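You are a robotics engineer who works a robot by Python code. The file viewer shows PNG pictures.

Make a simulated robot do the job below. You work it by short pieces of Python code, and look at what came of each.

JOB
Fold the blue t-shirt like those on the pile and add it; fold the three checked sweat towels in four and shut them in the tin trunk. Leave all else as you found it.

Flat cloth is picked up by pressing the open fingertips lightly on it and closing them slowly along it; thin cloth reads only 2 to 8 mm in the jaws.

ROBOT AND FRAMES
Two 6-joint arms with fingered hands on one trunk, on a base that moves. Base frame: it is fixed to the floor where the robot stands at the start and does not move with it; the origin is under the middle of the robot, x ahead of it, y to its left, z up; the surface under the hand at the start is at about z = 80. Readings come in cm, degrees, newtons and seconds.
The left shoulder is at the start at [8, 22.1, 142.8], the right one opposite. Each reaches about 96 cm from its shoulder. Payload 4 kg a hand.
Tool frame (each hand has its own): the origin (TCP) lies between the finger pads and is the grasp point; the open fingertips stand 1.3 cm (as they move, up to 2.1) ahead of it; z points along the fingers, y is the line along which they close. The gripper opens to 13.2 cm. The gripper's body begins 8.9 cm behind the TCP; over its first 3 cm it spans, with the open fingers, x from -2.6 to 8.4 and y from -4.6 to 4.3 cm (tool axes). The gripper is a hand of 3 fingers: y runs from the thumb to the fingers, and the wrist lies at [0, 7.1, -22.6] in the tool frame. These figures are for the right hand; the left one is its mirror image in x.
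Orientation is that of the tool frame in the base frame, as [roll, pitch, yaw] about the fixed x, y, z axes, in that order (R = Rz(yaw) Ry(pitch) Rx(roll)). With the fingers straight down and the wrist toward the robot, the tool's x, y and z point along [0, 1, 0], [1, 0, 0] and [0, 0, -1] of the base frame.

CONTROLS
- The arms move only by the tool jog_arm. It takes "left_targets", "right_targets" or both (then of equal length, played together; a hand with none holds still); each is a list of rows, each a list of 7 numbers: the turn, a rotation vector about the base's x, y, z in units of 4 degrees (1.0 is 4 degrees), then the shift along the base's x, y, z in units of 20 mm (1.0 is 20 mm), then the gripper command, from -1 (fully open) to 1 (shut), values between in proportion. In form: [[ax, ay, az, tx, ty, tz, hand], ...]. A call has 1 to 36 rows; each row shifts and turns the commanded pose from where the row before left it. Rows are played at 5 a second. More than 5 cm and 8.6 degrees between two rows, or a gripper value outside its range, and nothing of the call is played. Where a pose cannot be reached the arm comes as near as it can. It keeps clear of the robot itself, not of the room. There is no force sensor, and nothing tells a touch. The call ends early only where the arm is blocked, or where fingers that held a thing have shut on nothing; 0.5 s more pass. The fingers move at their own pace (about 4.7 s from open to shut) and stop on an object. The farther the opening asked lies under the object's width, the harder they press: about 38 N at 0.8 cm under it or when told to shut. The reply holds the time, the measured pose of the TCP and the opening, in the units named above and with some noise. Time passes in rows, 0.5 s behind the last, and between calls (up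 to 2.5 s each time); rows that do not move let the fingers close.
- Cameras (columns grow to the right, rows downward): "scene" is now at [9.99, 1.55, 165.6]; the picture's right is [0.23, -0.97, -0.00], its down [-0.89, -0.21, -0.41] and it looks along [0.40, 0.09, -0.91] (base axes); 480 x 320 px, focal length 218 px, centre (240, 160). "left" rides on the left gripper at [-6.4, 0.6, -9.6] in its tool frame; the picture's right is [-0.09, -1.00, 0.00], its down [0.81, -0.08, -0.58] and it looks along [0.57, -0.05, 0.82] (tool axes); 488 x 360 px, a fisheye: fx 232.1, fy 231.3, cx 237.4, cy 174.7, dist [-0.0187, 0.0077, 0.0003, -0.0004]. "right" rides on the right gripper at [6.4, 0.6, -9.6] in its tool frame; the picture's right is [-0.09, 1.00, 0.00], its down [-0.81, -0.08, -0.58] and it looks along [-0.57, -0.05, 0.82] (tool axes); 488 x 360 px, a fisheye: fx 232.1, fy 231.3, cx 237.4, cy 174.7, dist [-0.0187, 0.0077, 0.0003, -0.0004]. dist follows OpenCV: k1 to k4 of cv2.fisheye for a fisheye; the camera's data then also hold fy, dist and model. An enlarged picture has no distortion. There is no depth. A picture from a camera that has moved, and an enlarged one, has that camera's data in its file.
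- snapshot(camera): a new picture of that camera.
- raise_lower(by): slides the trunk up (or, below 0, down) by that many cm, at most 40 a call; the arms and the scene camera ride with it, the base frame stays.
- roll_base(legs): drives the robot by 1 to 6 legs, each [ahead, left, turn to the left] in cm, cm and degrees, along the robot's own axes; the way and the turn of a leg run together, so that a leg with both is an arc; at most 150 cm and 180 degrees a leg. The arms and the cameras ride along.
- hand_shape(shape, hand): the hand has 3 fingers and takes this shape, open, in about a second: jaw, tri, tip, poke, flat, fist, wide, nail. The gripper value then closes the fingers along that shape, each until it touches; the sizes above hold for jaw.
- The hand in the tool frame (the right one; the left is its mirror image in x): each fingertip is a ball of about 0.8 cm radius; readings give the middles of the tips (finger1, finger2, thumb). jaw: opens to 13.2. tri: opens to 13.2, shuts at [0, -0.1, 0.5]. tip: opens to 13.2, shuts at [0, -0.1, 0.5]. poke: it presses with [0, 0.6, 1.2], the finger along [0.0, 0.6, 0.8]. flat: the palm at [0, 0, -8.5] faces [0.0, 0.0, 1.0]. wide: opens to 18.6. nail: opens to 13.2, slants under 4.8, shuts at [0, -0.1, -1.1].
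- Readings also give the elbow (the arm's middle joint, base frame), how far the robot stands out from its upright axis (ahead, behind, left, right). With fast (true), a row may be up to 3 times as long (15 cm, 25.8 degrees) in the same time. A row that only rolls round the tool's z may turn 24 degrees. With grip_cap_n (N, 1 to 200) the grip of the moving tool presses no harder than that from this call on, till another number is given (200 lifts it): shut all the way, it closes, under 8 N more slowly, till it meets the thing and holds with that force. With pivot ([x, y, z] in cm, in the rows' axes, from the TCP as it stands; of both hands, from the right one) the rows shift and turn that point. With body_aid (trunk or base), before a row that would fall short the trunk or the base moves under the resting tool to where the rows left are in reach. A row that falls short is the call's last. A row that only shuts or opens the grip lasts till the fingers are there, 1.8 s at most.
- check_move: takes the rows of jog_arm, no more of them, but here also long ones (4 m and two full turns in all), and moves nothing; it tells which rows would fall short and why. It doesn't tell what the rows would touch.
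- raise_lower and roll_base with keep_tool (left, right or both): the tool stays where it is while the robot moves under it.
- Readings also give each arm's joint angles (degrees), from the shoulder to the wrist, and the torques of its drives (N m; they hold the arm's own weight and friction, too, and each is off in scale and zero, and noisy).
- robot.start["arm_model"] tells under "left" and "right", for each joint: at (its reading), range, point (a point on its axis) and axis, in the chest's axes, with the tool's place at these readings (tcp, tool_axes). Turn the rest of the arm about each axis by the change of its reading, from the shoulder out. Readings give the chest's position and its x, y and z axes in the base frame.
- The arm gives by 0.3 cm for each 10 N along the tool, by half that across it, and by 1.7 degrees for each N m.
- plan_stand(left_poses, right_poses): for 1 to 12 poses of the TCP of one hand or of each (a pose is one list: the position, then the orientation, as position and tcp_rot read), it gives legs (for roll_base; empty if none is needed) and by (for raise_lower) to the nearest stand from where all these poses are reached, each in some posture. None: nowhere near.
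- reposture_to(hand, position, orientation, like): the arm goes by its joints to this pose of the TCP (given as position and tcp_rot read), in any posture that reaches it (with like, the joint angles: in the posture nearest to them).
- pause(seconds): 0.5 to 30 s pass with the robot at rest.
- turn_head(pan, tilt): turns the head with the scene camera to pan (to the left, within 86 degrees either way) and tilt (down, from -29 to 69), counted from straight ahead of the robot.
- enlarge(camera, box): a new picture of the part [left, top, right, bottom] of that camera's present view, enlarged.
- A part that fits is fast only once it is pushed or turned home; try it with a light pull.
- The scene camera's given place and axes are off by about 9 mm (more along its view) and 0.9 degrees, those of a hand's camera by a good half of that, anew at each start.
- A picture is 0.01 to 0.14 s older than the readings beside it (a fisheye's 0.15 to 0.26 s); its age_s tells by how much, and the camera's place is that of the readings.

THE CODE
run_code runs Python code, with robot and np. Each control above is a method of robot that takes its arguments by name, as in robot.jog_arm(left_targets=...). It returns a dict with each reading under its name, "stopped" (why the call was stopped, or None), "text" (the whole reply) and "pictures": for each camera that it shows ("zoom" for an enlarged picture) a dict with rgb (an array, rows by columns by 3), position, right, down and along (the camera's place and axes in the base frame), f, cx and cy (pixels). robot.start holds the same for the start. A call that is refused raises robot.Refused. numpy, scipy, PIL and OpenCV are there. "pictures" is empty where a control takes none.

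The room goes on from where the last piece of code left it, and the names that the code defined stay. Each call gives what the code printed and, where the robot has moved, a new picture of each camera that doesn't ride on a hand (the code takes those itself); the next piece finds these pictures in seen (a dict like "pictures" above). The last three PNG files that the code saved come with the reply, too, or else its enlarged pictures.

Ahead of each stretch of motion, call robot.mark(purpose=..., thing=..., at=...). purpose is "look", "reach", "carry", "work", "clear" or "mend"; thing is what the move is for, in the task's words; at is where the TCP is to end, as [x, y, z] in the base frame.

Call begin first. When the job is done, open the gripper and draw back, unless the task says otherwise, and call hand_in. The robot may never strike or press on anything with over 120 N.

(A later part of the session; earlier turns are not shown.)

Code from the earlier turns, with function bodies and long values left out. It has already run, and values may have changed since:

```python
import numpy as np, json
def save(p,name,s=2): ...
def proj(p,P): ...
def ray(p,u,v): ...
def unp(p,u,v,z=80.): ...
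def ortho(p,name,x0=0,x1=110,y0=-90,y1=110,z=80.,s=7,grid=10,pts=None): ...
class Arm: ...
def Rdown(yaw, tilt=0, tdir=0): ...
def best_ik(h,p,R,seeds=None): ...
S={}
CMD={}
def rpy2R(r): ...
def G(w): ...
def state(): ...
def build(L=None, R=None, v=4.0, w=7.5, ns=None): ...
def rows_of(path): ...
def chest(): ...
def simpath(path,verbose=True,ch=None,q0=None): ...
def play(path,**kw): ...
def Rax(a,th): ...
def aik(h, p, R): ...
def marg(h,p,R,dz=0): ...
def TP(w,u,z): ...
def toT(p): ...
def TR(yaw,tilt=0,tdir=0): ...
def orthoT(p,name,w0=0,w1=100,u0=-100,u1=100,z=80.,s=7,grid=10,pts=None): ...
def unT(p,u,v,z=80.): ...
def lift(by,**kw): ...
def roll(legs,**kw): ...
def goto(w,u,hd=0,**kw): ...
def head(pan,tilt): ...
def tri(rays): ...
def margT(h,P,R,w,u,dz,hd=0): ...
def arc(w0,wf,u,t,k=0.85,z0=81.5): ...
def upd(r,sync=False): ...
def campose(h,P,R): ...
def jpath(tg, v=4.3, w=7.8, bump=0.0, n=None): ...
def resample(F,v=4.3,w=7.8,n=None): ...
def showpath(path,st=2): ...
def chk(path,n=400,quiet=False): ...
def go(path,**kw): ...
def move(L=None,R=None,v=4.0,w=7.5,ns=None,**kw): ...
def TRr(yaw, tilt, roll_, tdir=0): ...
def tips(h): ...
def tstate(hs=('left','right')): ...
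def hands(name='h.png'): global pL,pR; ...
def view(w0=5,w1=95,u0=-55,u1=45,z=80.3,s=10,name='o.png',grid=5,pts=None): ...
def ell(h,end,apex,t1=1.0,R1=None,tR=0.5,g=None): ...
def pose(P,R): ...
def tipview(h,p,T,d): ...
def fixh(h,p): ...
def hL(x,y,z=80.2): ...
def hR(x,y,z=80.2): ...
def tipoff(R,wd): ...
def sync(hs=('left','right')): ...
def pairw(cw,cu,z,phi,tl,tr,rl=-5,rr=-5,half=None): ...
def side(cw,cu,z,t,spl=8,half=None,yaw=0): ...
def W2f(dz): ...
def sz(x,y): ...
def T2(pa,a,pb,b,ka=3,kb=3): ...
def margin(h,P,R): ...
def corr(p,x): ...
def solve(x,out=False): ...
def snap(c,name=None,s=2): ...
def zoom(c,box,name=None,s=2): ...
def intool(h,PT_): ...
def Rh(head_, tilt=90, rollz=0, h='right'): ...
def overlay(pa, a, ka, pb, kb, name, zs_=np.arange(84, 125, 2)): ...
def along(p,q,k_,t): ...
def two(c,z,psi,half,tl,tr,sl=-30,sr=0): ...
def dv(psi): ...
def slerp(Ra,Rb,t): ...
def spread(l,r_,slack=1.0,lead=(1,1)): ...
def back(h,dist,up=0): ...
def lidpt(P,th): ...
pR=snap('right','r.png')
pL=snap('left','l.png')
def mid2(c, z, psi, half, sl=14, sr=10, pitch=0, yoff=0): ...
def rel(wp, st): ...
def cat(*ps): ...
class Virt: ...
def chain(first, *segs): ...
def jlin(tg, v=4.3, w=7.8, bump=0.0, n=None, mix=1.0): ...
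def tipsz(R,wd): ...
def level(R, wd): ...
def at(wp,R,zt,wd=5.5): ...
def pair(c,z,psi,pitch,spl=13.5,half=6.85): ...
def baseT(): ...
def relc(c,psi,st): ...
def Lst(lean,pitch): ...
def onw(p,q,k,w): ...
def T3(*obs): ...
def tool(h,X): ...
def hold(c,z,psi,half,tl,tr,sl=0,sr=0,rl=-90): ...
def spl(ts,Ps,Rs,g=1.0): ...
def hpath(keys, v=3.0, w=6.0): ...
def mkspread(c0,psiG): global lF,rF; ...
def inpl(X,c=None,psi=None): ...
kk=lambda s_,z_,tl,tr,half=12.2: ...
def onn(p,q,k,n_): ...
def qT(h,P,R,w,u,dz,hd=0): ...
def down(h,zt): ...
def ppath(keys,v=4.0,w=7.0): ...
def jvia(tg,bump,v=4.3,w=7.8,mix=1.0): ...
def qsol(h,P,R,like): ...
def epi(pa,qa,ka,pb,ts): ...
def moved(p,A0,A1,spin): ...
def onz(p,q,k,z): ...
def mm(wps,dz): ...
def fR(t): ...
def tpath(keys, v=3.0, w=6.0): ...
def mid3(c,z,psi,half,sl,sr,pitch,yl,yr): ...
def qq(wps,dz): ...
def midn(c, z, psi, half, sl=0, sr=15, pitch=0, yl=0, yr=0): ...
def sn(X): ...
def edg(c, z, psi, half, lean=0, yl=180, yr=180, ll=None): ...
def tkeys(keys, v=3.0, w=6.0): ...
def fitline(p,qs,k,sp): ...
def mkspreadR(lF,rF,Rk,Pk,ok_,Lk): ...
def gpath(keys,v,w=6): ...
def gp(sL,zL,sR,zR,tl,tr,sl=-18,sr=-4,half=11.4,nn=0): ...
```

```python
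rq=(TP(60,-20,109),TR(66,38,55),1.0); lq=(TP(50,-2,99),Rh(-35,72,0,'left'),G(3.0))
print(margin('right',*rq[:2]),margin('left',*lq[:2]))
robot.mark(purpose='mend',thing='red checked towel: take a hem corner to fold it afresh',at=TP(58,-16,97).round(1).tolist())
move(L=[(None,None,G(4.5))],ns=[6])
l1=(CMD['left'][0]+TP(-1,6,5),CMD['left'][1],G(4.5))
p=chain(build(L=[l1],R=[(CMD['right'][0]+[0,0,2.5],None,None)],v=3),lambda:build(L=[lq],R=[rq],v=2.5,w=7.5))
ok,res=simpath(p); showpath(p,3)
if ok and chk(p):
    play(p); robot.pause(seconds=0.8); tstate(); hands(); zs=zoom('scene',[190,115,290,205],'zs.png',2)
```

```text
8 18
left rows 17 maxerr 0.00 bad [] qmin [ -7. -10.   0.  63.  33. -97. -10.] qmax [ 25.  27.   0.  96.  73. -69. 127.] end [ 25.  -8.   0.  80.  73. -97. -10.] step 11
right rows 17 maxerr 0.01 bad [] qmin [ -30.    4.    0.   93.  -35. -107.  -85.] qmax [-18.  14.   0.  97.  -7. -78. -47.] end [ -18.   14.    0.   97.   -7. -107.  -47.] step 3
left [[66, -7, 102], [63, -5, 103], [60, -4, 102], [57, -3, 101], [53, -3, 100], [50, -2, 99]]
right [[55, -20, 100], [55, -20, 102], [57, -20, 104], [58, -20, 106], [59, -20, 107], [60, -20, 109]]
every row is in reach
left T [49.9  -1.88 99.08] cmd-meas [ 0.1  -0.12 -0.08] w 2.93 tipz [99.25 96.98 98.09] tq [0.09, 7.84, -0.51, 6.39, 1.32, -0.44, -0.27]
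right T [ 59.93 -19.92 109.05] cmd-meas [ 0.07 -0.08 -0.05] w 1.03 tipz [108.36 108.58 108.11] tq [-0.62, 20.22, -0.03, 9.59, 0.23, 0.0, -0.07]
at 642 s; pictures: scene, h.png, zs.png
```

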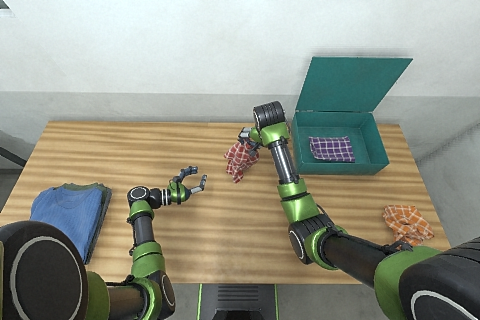

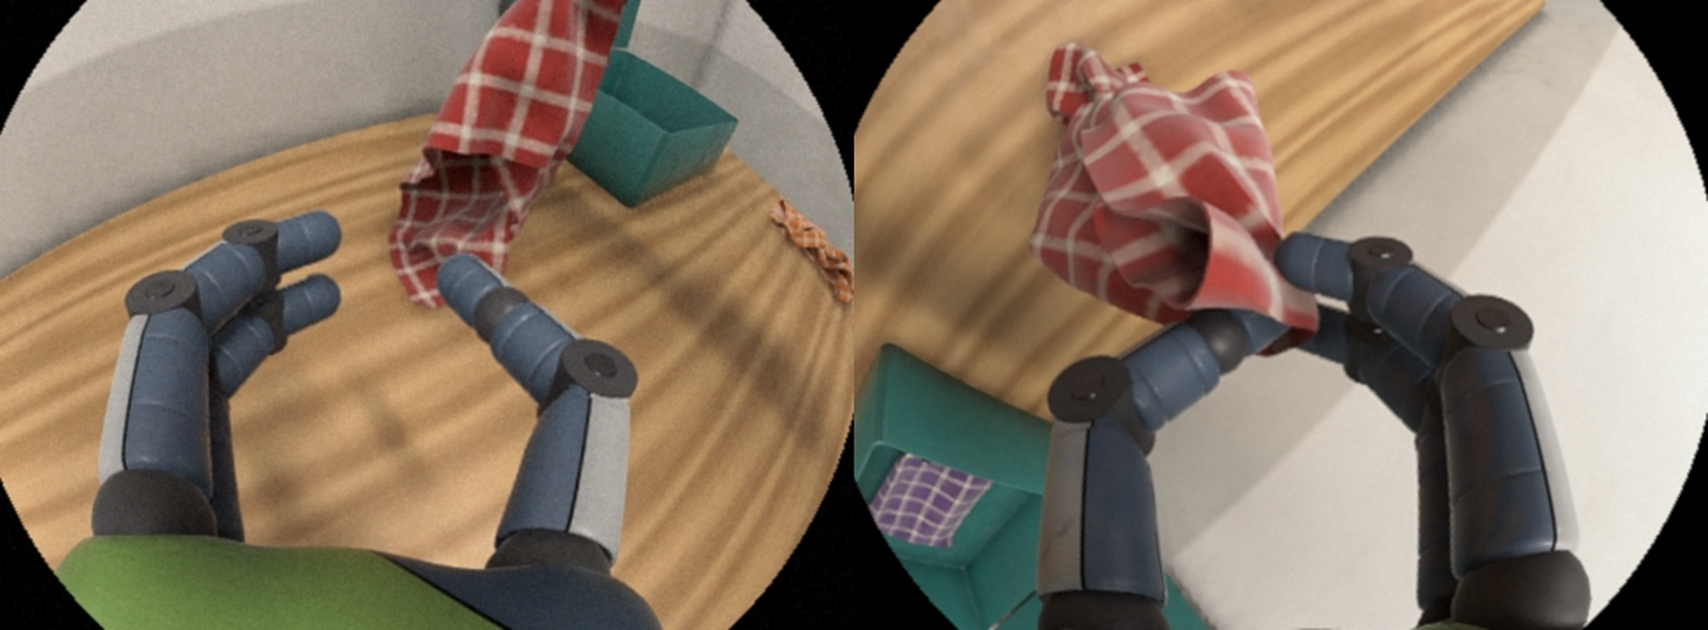

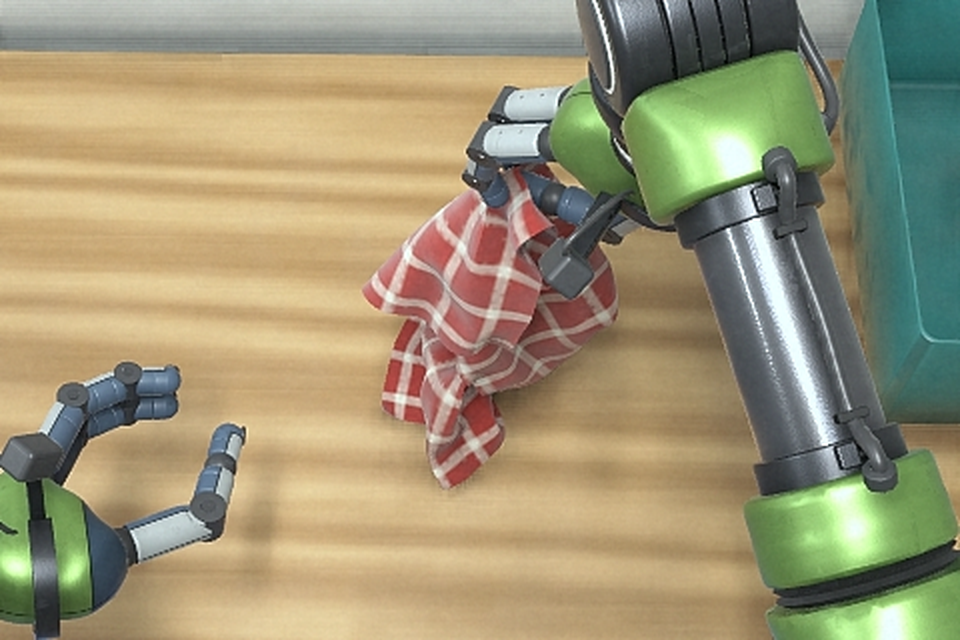

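```python
zs=zoom('scene',[220,135,265,185],'zs.png',2); zl=zoom('left',[220,0,380,150],'zl.png',2); zr=zoom('right',[90,20,260,200],'zr.png',2)
```

```text
at 642 s; pictures: zs.png, zl.png, zr.png
```

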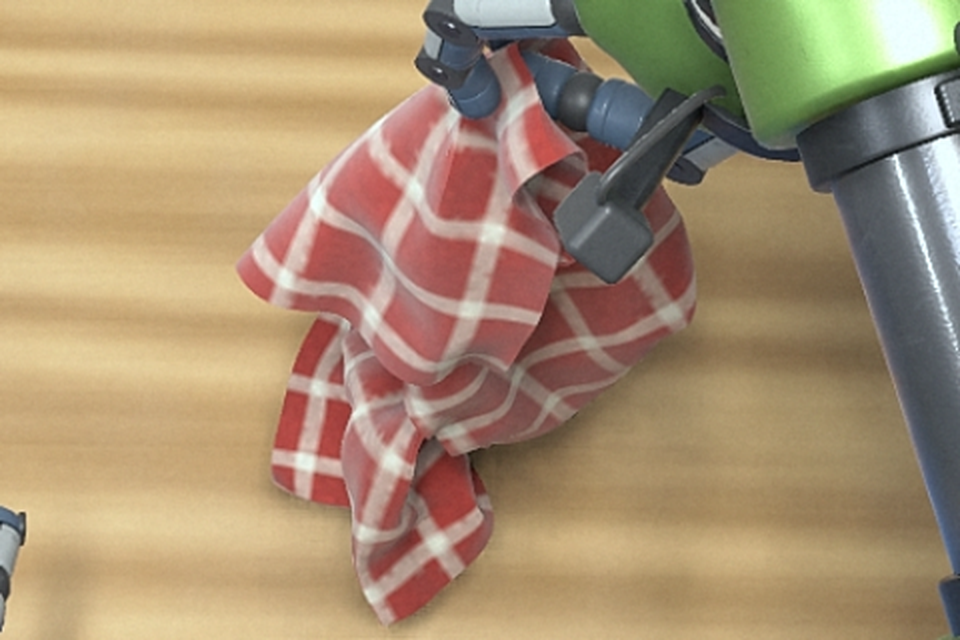

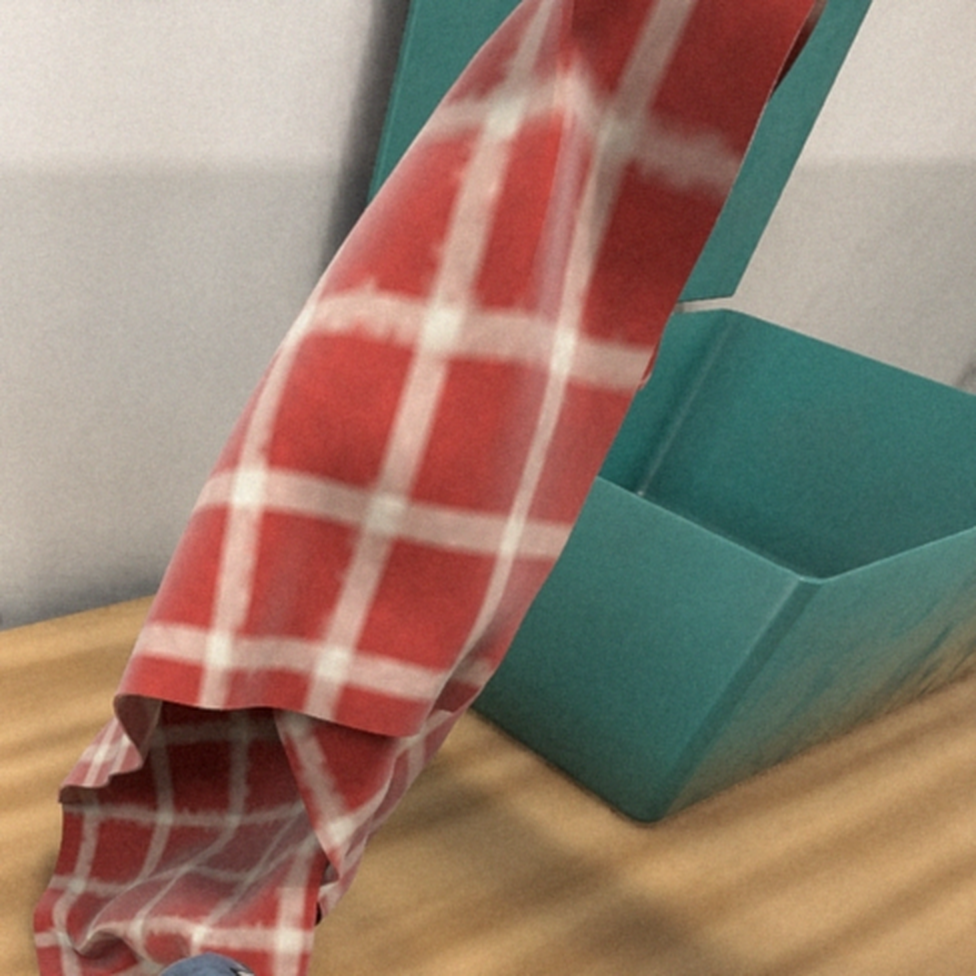

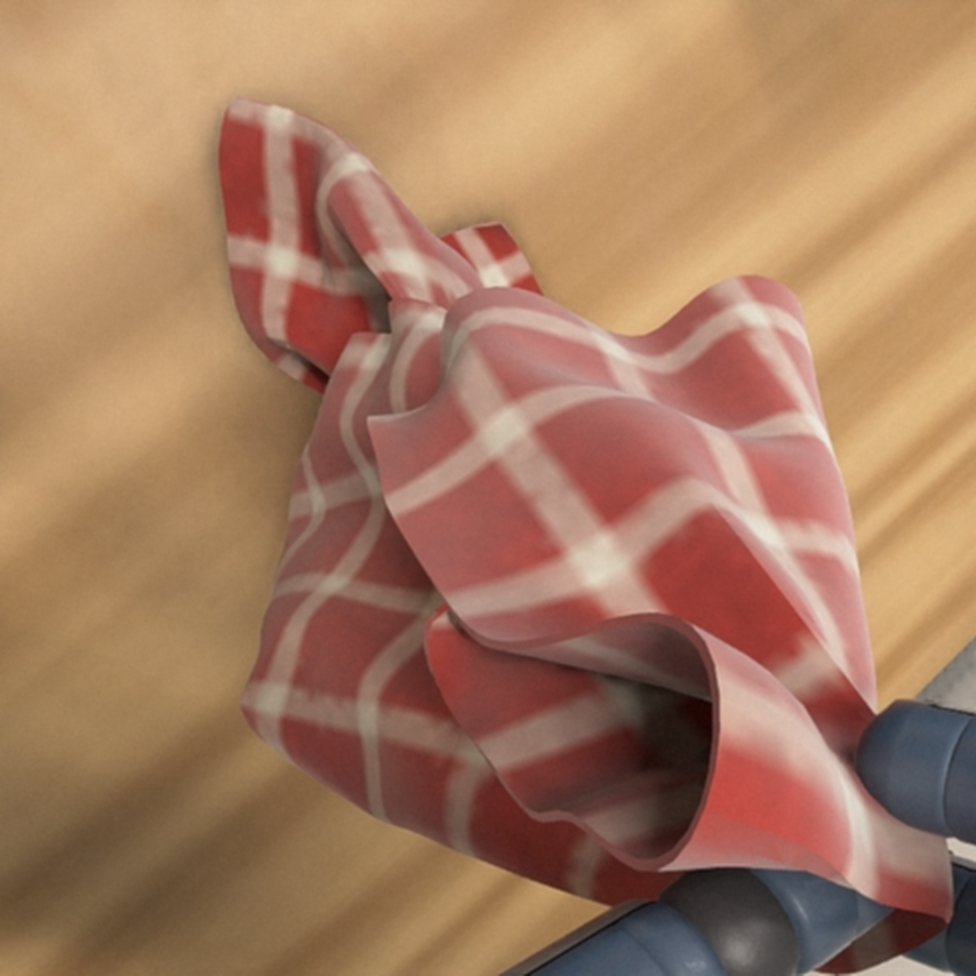

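```python
pts={'tip':((507,373),(368,417),None),
 'hem2':((538,320),(388,503),(566,540)),
 'hem3':((558,258),(447,605),(648,368)),
 'c1_2':((468,310),(503,432),(510,538)),
 'c1_3':((492,235),(597,562),(560,352)),
 'c1_1':((455,368),(463,345),(462,672)),
 'c2_1':((370,322),(625,355),(335,665)),
 'c2_2':((388,262),(718,440),(388,517)),
 'c3_1':((287,280),(750,312),(220,650)),
 'c3_2':((318,205),(800,422),(250,487))}
for k,(a,b,c) in pts.items():
    obs=[(p_,q,2) for p_,q in ((zs,a),(zr,b),(zl,c)) if q]
    print(k,*T3(*obs))
```

```text
tip [ 56.2 -20.2  96.1] [0.04, 0.04]
hem2 [ 56.3 -21.2  99.6] [0.06, 0.05, 0.11]
hem3 [ 56.6 -21.7 103.1] [0.14, 0.03, 0.17]
c1_2 [ 56.4 -18.9 100. ] [0.08, 0.08, 0.13]
c1_3 [ 57.4 -19.6 103.2] [0.03, 0.1, 0.1]
c1_1 [ 55.8 -18.3  97.2] [0.18, 0.29, 0.16]
c2_1 [ 57.6 -15.6  97. ] [0.13, 0.31, 0.18]
c2_2 [ 58.2 -16.2 100.5] [0.21, 0.64, 0.43]
c3_1 [ 58.8 -12.7  97.5] [0.08, 0.06, 0.07]
c3_2 [ 60.  -13.9 100.3] [0.13, 0.2, 0.07]
at 642 s; pictures: none, as the robot has not moved
```

```python
rq=(TP(66,-13,112),TR(-44,42,15),1.0); lq=(TP(55,-2,100),Rh(-27,70,0,'left'),G(3.0))
print(margin('right',*rq[:2]),margin('left',*lq[:2]))
p=build([lq],[rq],v=2.0,w=6.5); ok,res=simpath(p)
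if ok and chk(p):
    play(p); robot.pause(seconds=0.8); tstate(); hands(); z1=zoom('left',[170,0,350,160],'z1.png',2); zr=zoom('right',[120,30,300,210],'zr.png',2)
```

```text
29 30
left rows 16 maxerr 0.01 bad [] qmin [ 19.  -8.   0.  80.  73. -96.  -9.] qmax [ 25.  -7.   0.  81.  76. -85.  -2.] end [ 19.  -7.   0.  81.  76. -85.  -2.] step 1
right rows 16 maxerr 0.00 bad [] qmin [ -22.   14.    0.   90.   -4. -110.  -41.] qmax [-18.  18.   0.  96.  31. -86.  58.] end [-22.  18.   0.  90.  31. -86.  58.] step 7
every row is in reach
left T [54.92 -1.91 99.99] cmd-meas [ 0.08 -0.09  0.01] w 2.93 tipz [100.14  97.89  98.98] tq [-0.49, 7.42, -0.31, 7.58, 1.31, -0.19, -0.14]
right T [ 65.99 -12.99 112.1 ] cmd-meas [ 0.01 -0.01 -0.1 ] w 0.84 tipz [112.03 110.64 111.31] tq [-0.36, 22.0, -1.23, 9.87, 0.39, 0.24, -0.05]
at 648 s; pictures: scene, h.png, z1.png, zr.png
```

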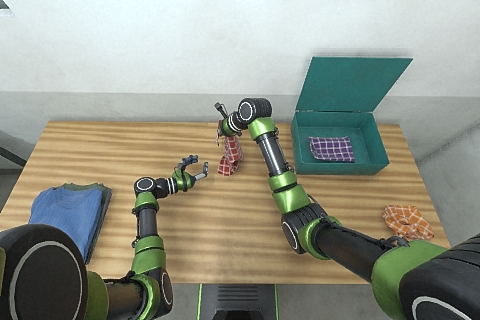

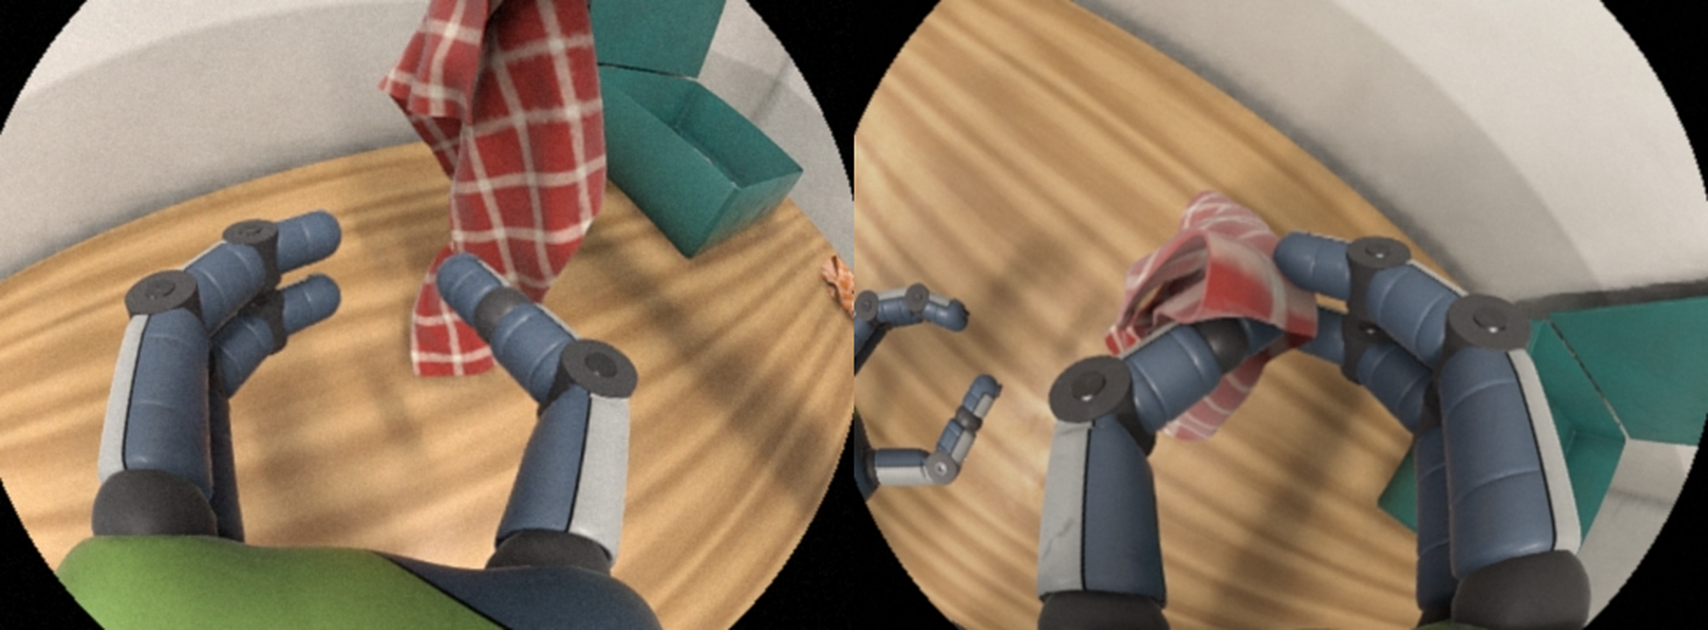

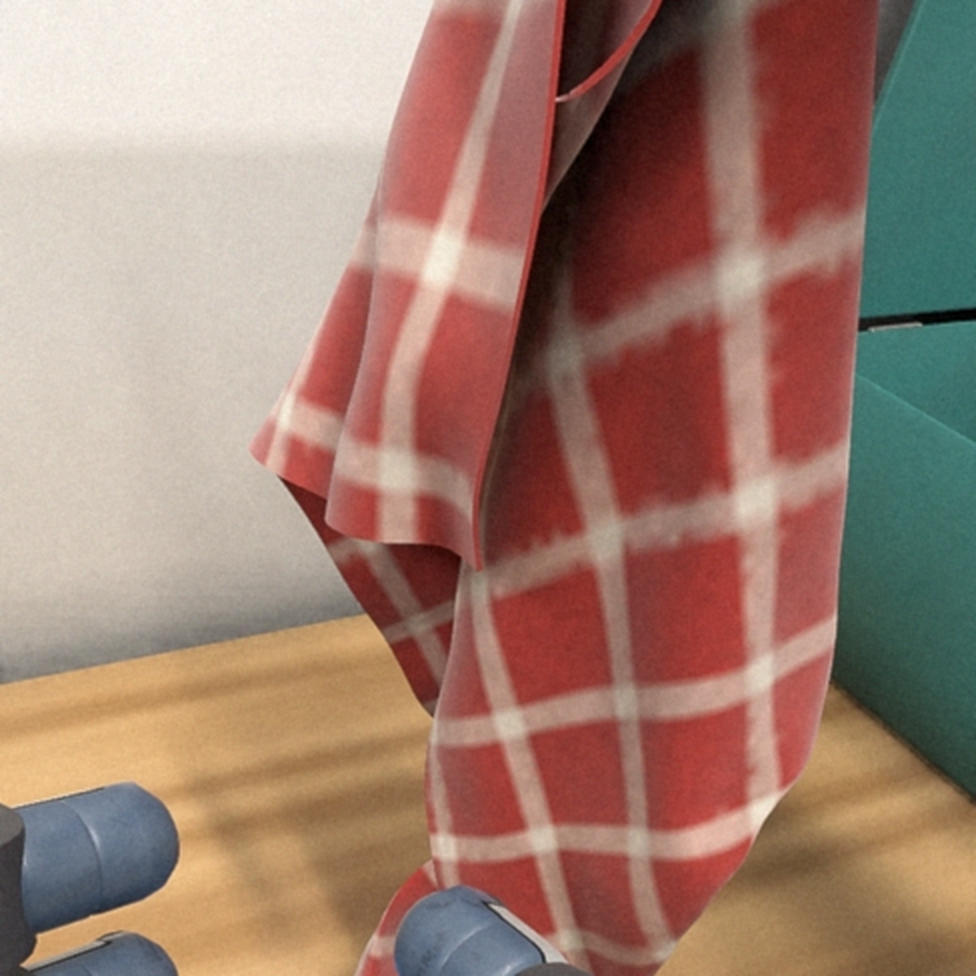

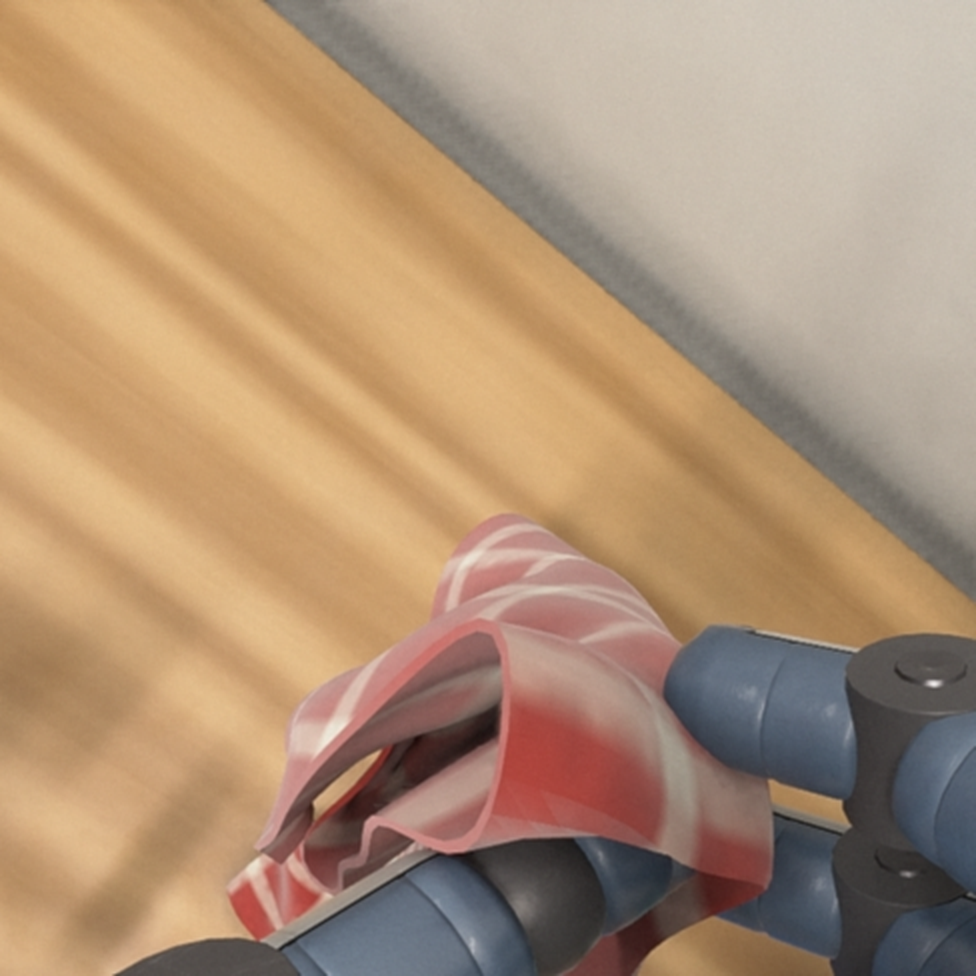

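```python
for nm,a,b in [('tip',(478,570),(258,851)),('bulge',(328,525),(288,745)),('far',(250,455),(436,600)),('c1_1',(398,465),(305,730))]:
    X,e=T3((z1,a,2),(zr,b,2)); print(nm,X,e,tool('left',X))
for X in fitline(z1,[(398,465),(438,268)],2,[3.35]): print('c1',X.round(1))
for X in fitline(z1,[(470,505),(517,290)],2,[3.35]): print('hem',X.round(1))
for X in fitline(z1,[(512,722),(478,585)],2,[3.5]): print('body a',X.round(1))
for X in fitline(z1,[(625,705),(605,532),(565,352)],2,[3.5,3.5]): print('body b',X.round(1))
for X in fitline(z1,[(760,675),(752,495),(738,270)],2,[3.5,3.5]): print('body c',X.round(1))
```

```text
tip [ 61.9  -8.7 100.6] [0.37, 0.37] [-3.8 -2.9  8.5]
bulge [ 64.5  -7.3 100.2] [0.23, 0.23] [-4.  -0.5 10.2]
far [69.5 -7.7 99.3] [0.36, 0.36] [-4.7  1.5 14.9]
c1_1 [ 64.5  -8.1 101.5] [0.41, 0.41] [-5.3 -1.2 10.1]
c1 [ 64.8  -8.8 101.2]
c1 [ 64.7  -9.  104.5]
hem [ 62.1  -8.9 101.6]
hem [ 62.1  -8.9 105. ]
body a [ 60.7 -10.1  97.4]
body a [ 61.3  -8.8 100.6]
body b [ 59.1 -11.6  98.6]
body b [ 60.3 -10.6 101.8]
body b [ 60.5  -8.9 104.7]
body c [ 58.  -13.7  99.6]
body c [ 59.2 -12.7 102.7]
body c [ 60.  -11.4 105.7]
at 648 s; pictures: none, as the robot has not moved
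```

```python
B=np.array([62.2,-8.8,100.4]); hd=-35; Rl=Rh(hd,76,0,'left')
P=TP(*np.r_[B[:2]-3.3*dv(hd)+0.7*dv(hd+90),B[2]+2.3])
move(L=[(P,Rl,G(2.6))],v=1.8); robot.pause(seconds=0.5); tstate(('left',)); hands(); z2=zoom('left',[150,30,340,220],'z2.png',2)
```

```text
left T [ 59.84  -6.19 102.71] cmd-meas [ 0.06 -0.15 -0.01] w 2.62 tipz [102.96 100.6  101.81] tq [-0.91, 12.68, -0.26, 6.86, 1.37, -0.25, -0.31]
at 650 s; pictures: scene, h.png, z2.png
```

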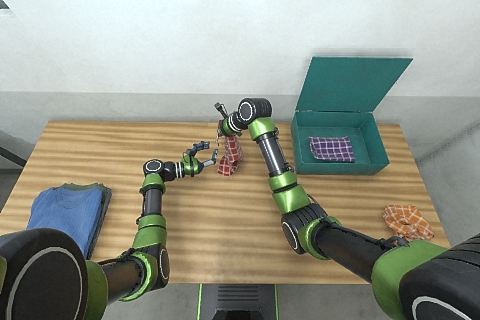

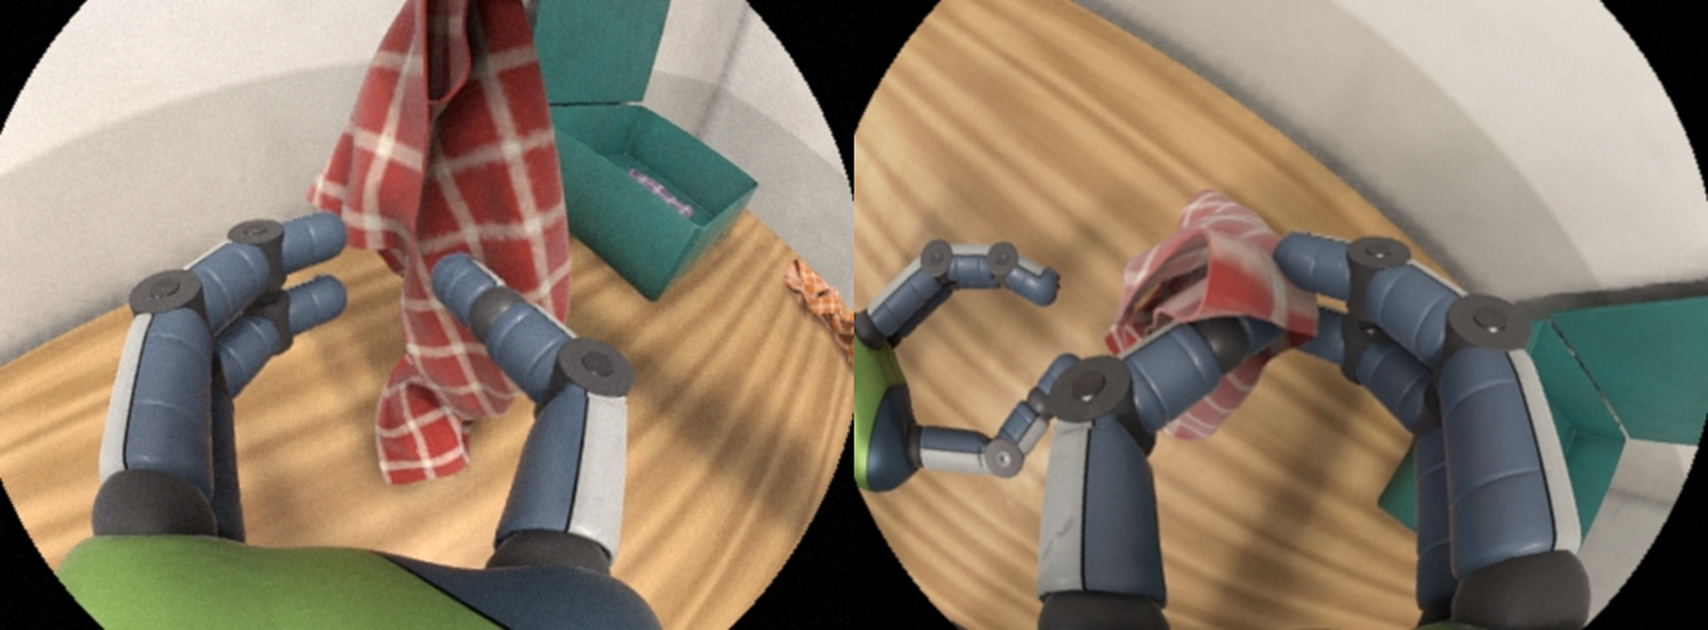

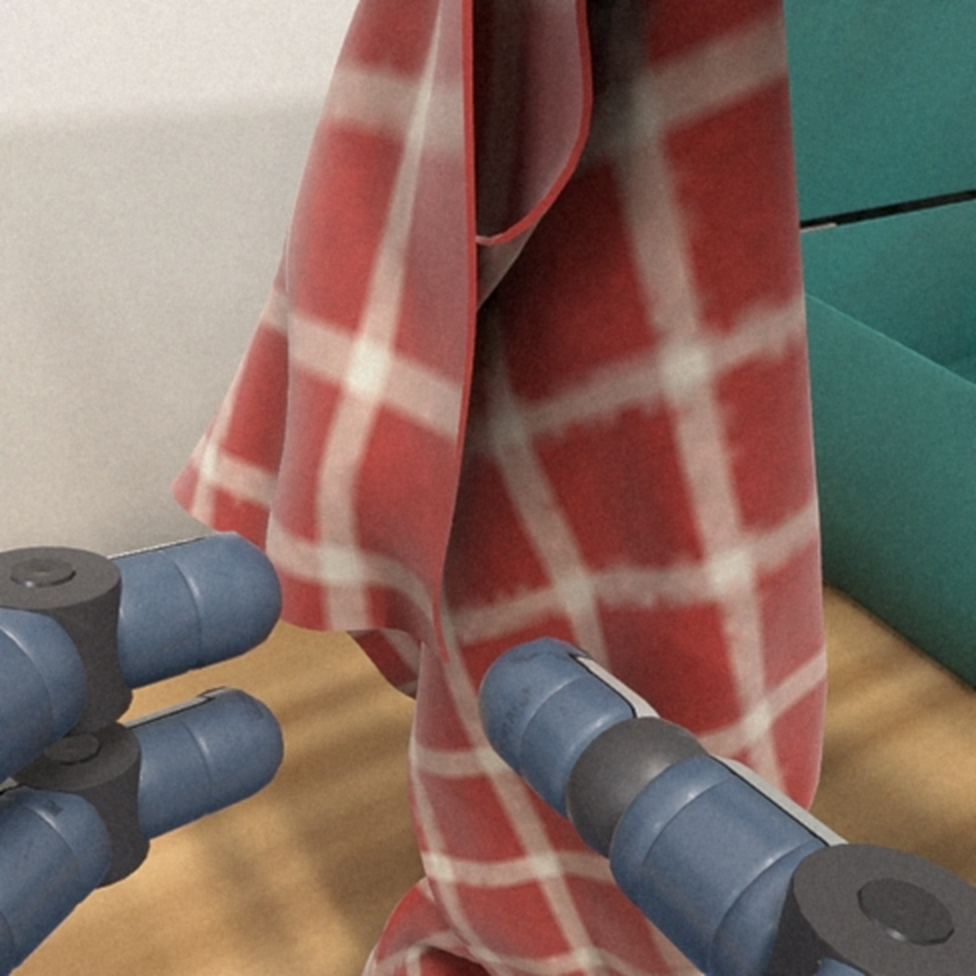

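```python
for nm,a,b in [('tip',(478,570),(445,660)),('c1_1',(398,465),(338,567)),('c1_2',(438,268),(365,370)),('hem2',(517,290),(458,422)),('bodyb',(605,532),(577,592)),('bodyb2',(565,352),(505,430)),('bodyc',(752,495),(735,572)),('bodya',(512,722),(490,763))]:
    X,e=T3((z1,a,2),(z2,b,2)); print(nm,X,e,tool('left',X))
```

```text
tip [ 61.9  -9.1 100.5] [0.03, 0.03] [ 1.3 -1.2  3.8]
c1_1 [ 63.3  -7.8 102. ] [0.07, 0.07] [-0.2  0.7  3.8]
c1_2 [ 64.7  -9.  104.5] [0.02, 0.02] [-3.1  0.5  5. ]
hem2 [ 62.   -8.9 105. ] [0.0, 0.0] [-3.  -1.   2.7]
bodyb [ 62.1 -12.3 100.6] [0.03, 0.03] [ 0.8 -3.7  5.7]
bodyb2 [ 63.7 -11.4 103.4] [0.09, 0.09] [-2.2 -2.1  5.8]
bodyc [ 59.7 -13.4 102.4] [0.01, 0.01] [-0.7 -6.   4. ]
bodya [ 62.4 -11.3  95.9] [0.15, 0.15] [ 5.4 -2.7  6.5]
at 650 s; pictures: none, as the robot has not moved
```

```python
Pg=np.array(S['left_position'])+CMD['left'][1]@np.array([-0.5,-0.3,3.9])
move(L=[(Pg,Rh(-26,78,0,'left'),G(2.7))],v=1.0); robot.pause(seconds=0.5); tstate(('left',)); hands(); z3=zoom('left',[150,60,320,230],'z3.png',2)
```

```text
left T [ 62.84  -8.54 102.31] cmd-meas [ 0.03 -0.13 -0.06] w 2.62 tipz [102.59 100.22 101.42] tq [-0.27, 11.84, -0.91, 7.06, 1.21, -0.19, -0.3]
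at 652 s; pictures: scene, h.png, z3.png
```

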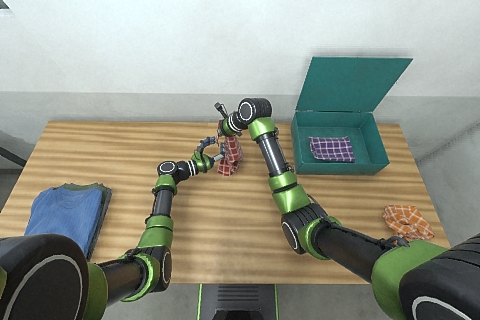

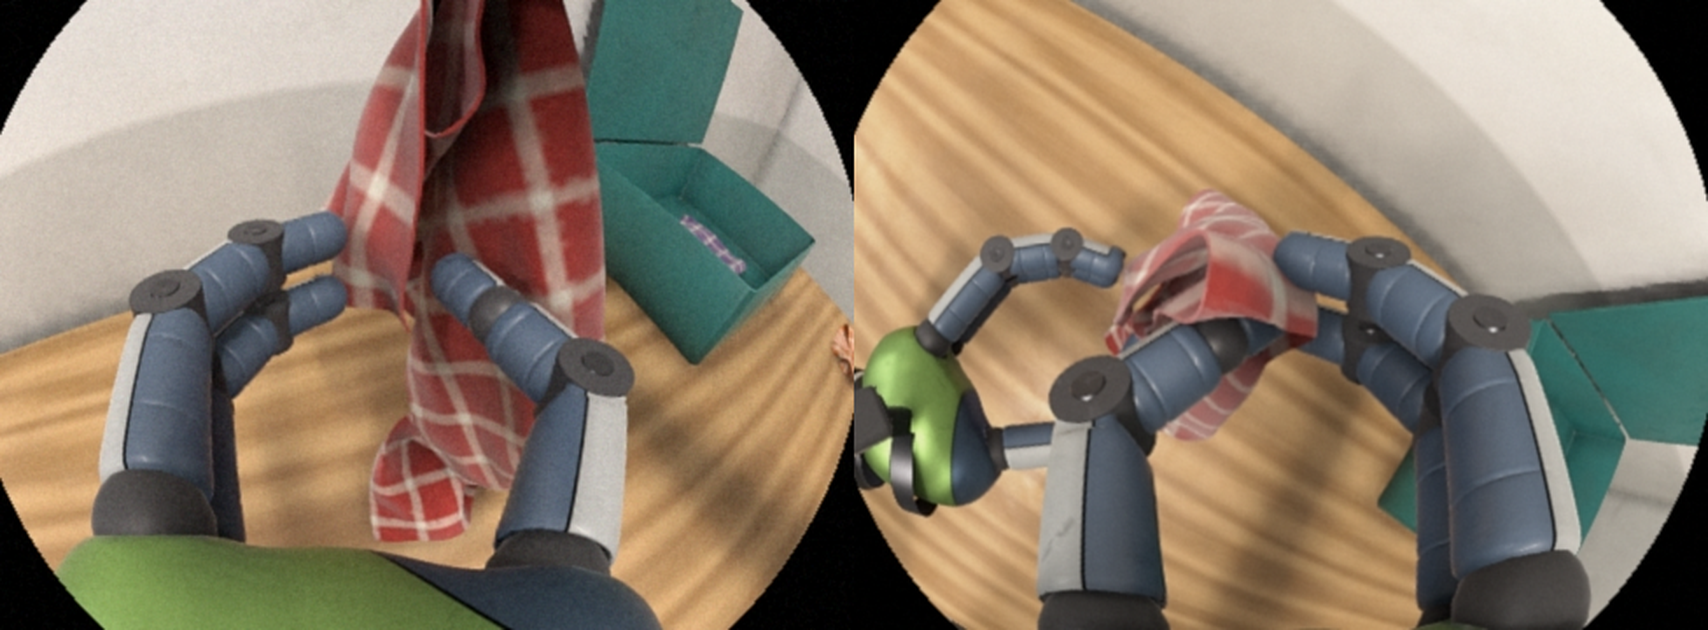

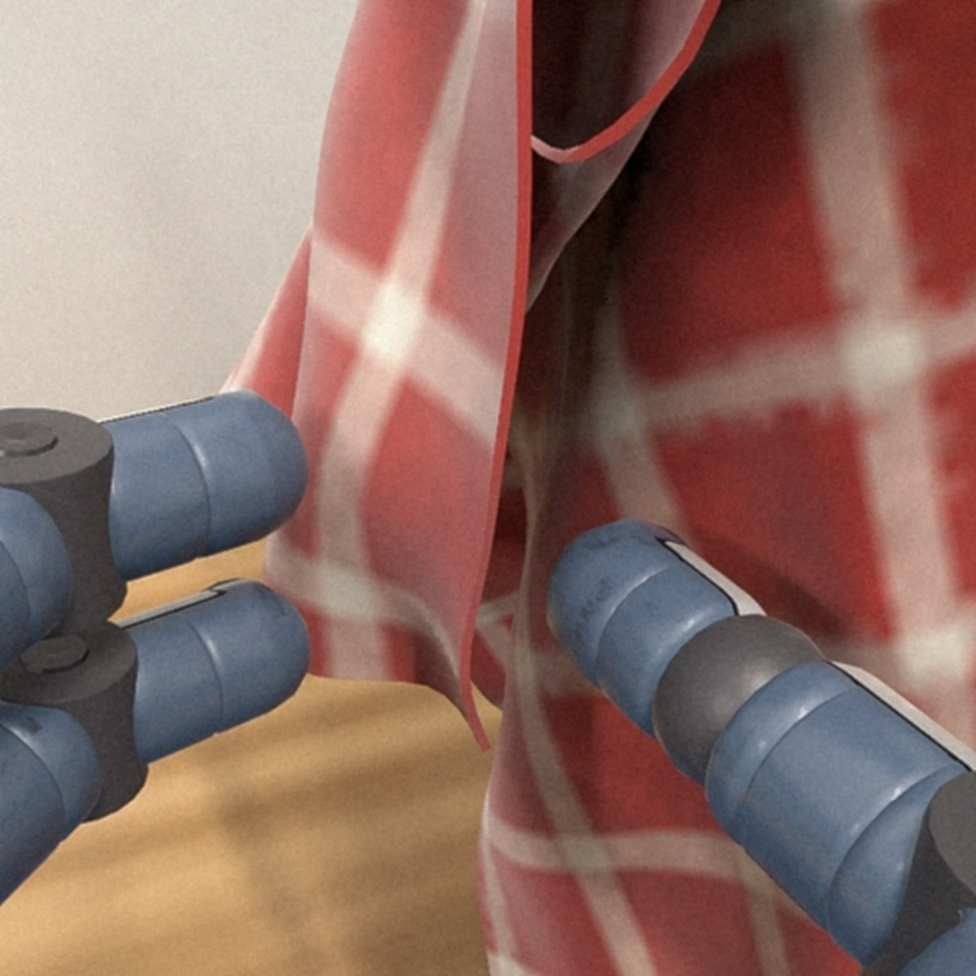

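```python
for nm,a,b in [('tip',(486,748),(445,660)),('c1_1',(350,592),(338,567)),('c1_2',(395,320),(365,370)),('hem2',(503,410),(458,422))]:
    X,e=T3((z3,a,2),(z2,b,2)); print(nm,X,e,tool('left',X))
for X in fitline(z3,[(350,592),(395,320)],2,[3.35]): print('c1',X.round(1),tool('left',X))
for X in fitline(z3,[(462,665),(503,410)],2,[3.35]): print('hem',X.round(1),tool('left',X))
```

```text
tip [ 61.9  -9.1 100.4] [0.04, 0.04] [ 2.  -0.9 -0.2]
c1_1 [ 64.3  -8.3 101.1] [0.02, 0.02] [0.9 0.9 1.4]
c1_2 [ 64.9  -9.1 104.4] [0.01, 0.01] [-2.5  0.4  1.6]
hem2 [ 62.7  -9.4 104.6] [0.03, 0.03] [-2.3 -0.8 -0.2]
c1 [ 62.9  -7.8 102.5] [-0.1  0.7 -0.3]
c1 [ 62.7  -8.2 105.8] [-3.3  0.2 -1. ]
hem [ 61.9  -8.8 101.9] [ 0.5 -0.6 -0.6]
hem [ 61.9  -8.9 105.3] [-2.7 -0.8 -1.3]
at 652 s; pictures: none, as the robot has not moved
```

```python
Pg=CMD['left'][0]+CMD['left'][1]@np.array([-0.2,0.0,0.85])
move(L=[(Pg,None,G(2.5)),(None,None,1.0),None],ns=[2,5,3]); tstate(('left',)); hands(); z3=zoom('left',[150,60,320,230],'z3.png',2); print(S['left_fingertips'])
```

```text
left T [ 63.6   -8.95 102.35] cmd-meas [ 0.05 -0.11 -0.08] w 0.84 tipz [102.71 100.32 101.55] tq [0.18, 11.81, -0.63, 7.45, 0.83, -0.13, 0.0]
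[[-1.22, 0.56, 0.19], [1.22, 0.49, 0.21], [0.04, -0.33, -0.22]]
at 655 s; pictures: scene, h.png, z3.png
```

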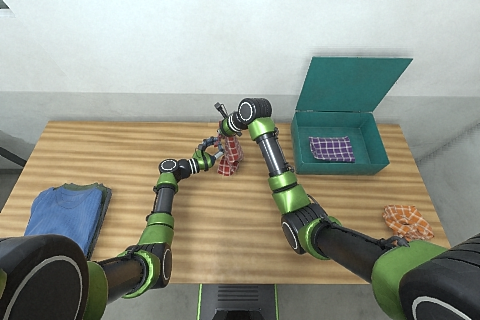

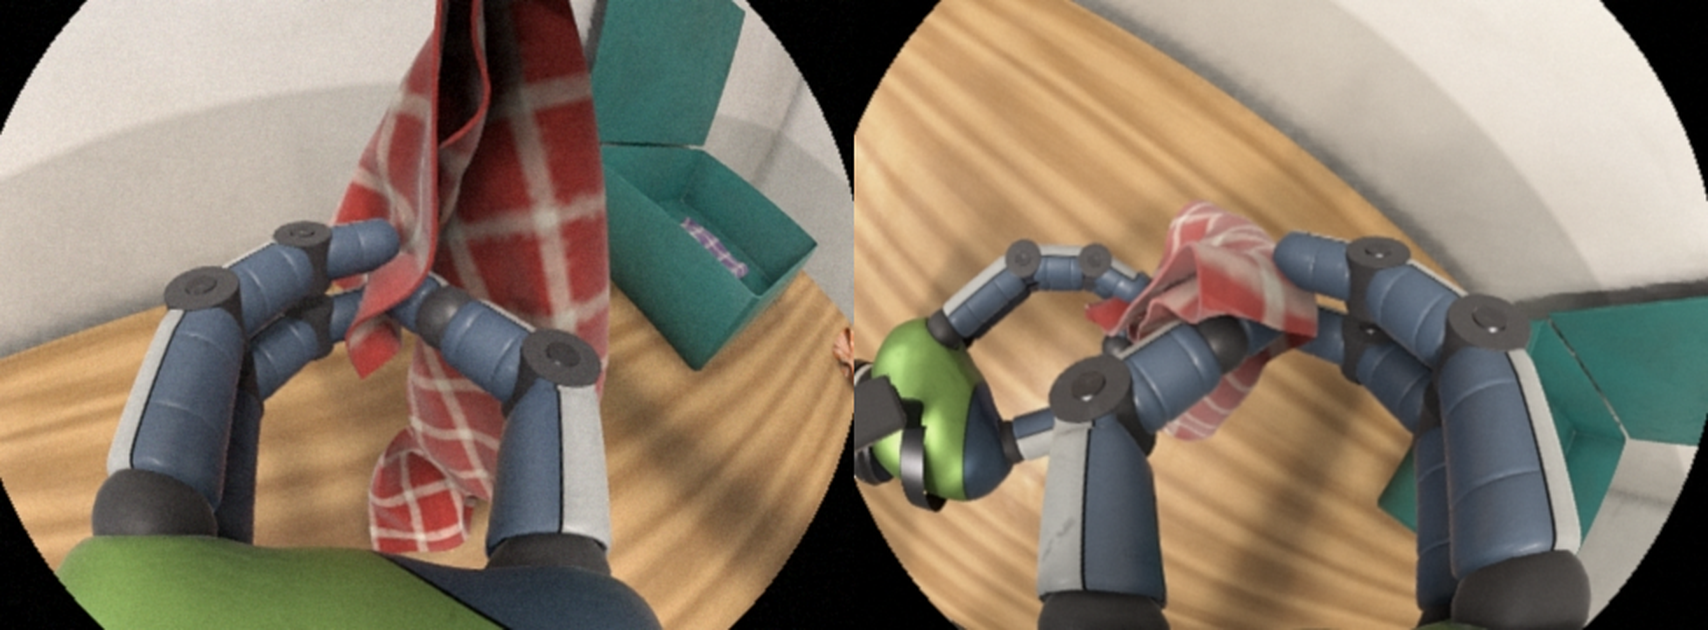

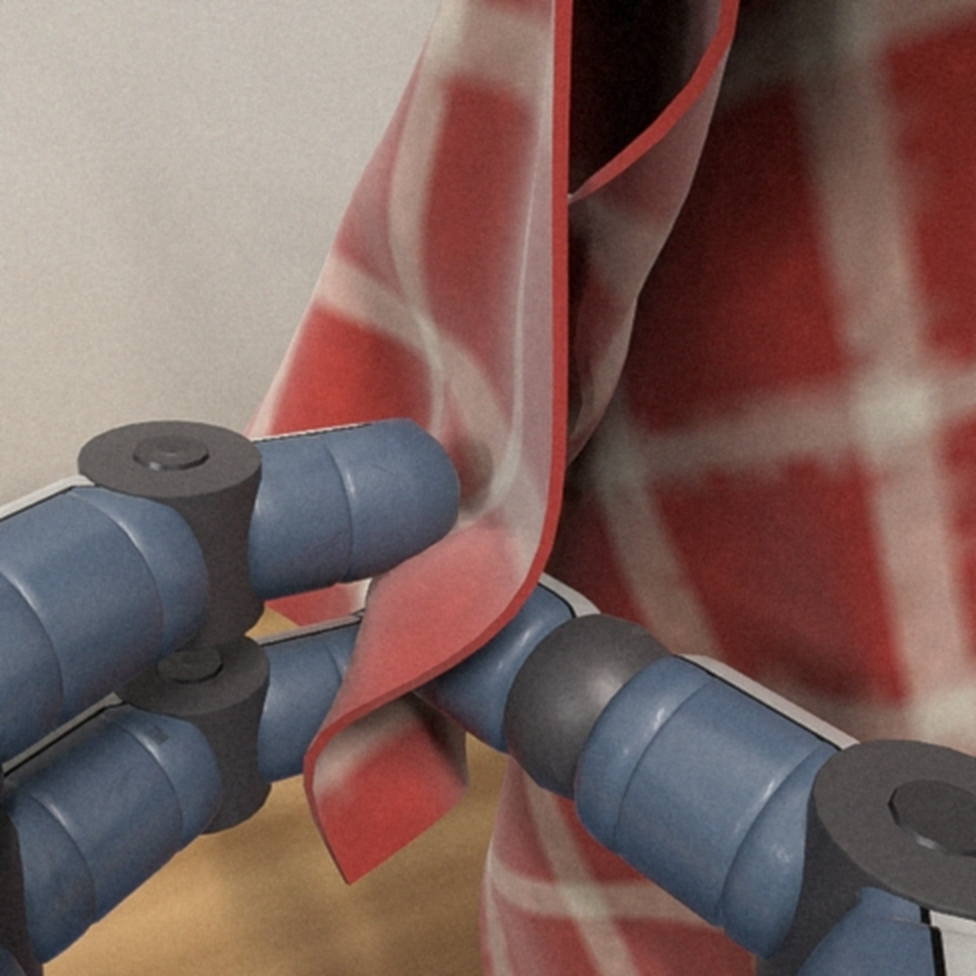

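```python
la=(TP(63,-6.5,109),Rh(-28,70,0,'left'),1.0); ra=(TP(66.5,-15.5,111),TR(-44,42,15),1.0)
p=build([la],[ra],v=1.8); ok,_=simpath(p)
robot.mark(purpose='mend',thing='red checked towel: hand it over to the left hand',at=la[0].round(1).tolist())
if ok and chk(p):
    play(p); move(R=[(None,None,G(4.0))],ns=[6])
    lb=(TP(65,-8,118),Rh(-5,58,0,'left'),1.0); lc=(TP(68,-11,122),Rh(30,54,0,'left'),1.0)
    rb=(TP(61,-23,113),TR(-44,55,25),G(3.6)); rc=(TP(57,-29,101),Rh(45,74),G(3.0))
    p=build([(TP(63,-6.5,111),None,None),lb,lc],[(TP(64,-19,114),None,None),rb,rc],v=2.4,w=6.5); ok,res=simpath(p)
    if ok and chk(p): play(p); robot.pause(seconds=0.8)
tstate(); hands(); zs=zoom('scene',[190,100,300,205],'zs.png',2)
```

```text
left rows 5 maxerr 0.00 bad [] qmin [  6.   0.   0.  74.  75. -80.  -3.] qmax [  9.   2.   0.  89.  83. -72.  15.] end [  9.   0.   0.  89.  75. -80.  15.] step 5
right rows 5 maxerr 0.01 bad [] qmin [-21.  17.   0.  90.  31. -87.  55.] qmax [-19.  18.   0.  91.  32. -86.  57.] end [-19.  17.   0.  90.  32. -87.  55.] step 1
every row is in reach
left rows 13 maxerr 0.01 bad [] qmin [-25.  -2.   0.  90.  -9. -81.  17.] qmax [  9.  10.   0. 114.  74. -53. 124.] end [-25.  10.   0. 108.  -9. -56. 124.] step 13
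right rows 13 maxerr 0.00 bad [] qmin [-18.  -2.   0.  70.  32. -95.  -9.] qmax [ 14.  16.   0. 107.  76. -85.  56.] end [ 14.   3.   0.  70.  76. -95.  -9.] step 9
every row is in reach
left T [ 67.94 -10.99 122.09] cmd-meas [ 0.06 -0.01 -0.09] w 0.76 tipz [122.17 120.21 121.52] tq [-0.16, 18.18, -0.84, 7.81, -0.15, 0.93, -0.29]
right T [ 56.97 -28.98 101.04] cmd-meas [ 0.03 -0.02 -0.04] w 2.93 tipz [101.13  98.9  100.13] tq [-0.89, 13.81, 0.02, 8.39, 1.05, -0.41, -0.33]
at 665 s; pictures: scene, h.png, zs.png
```

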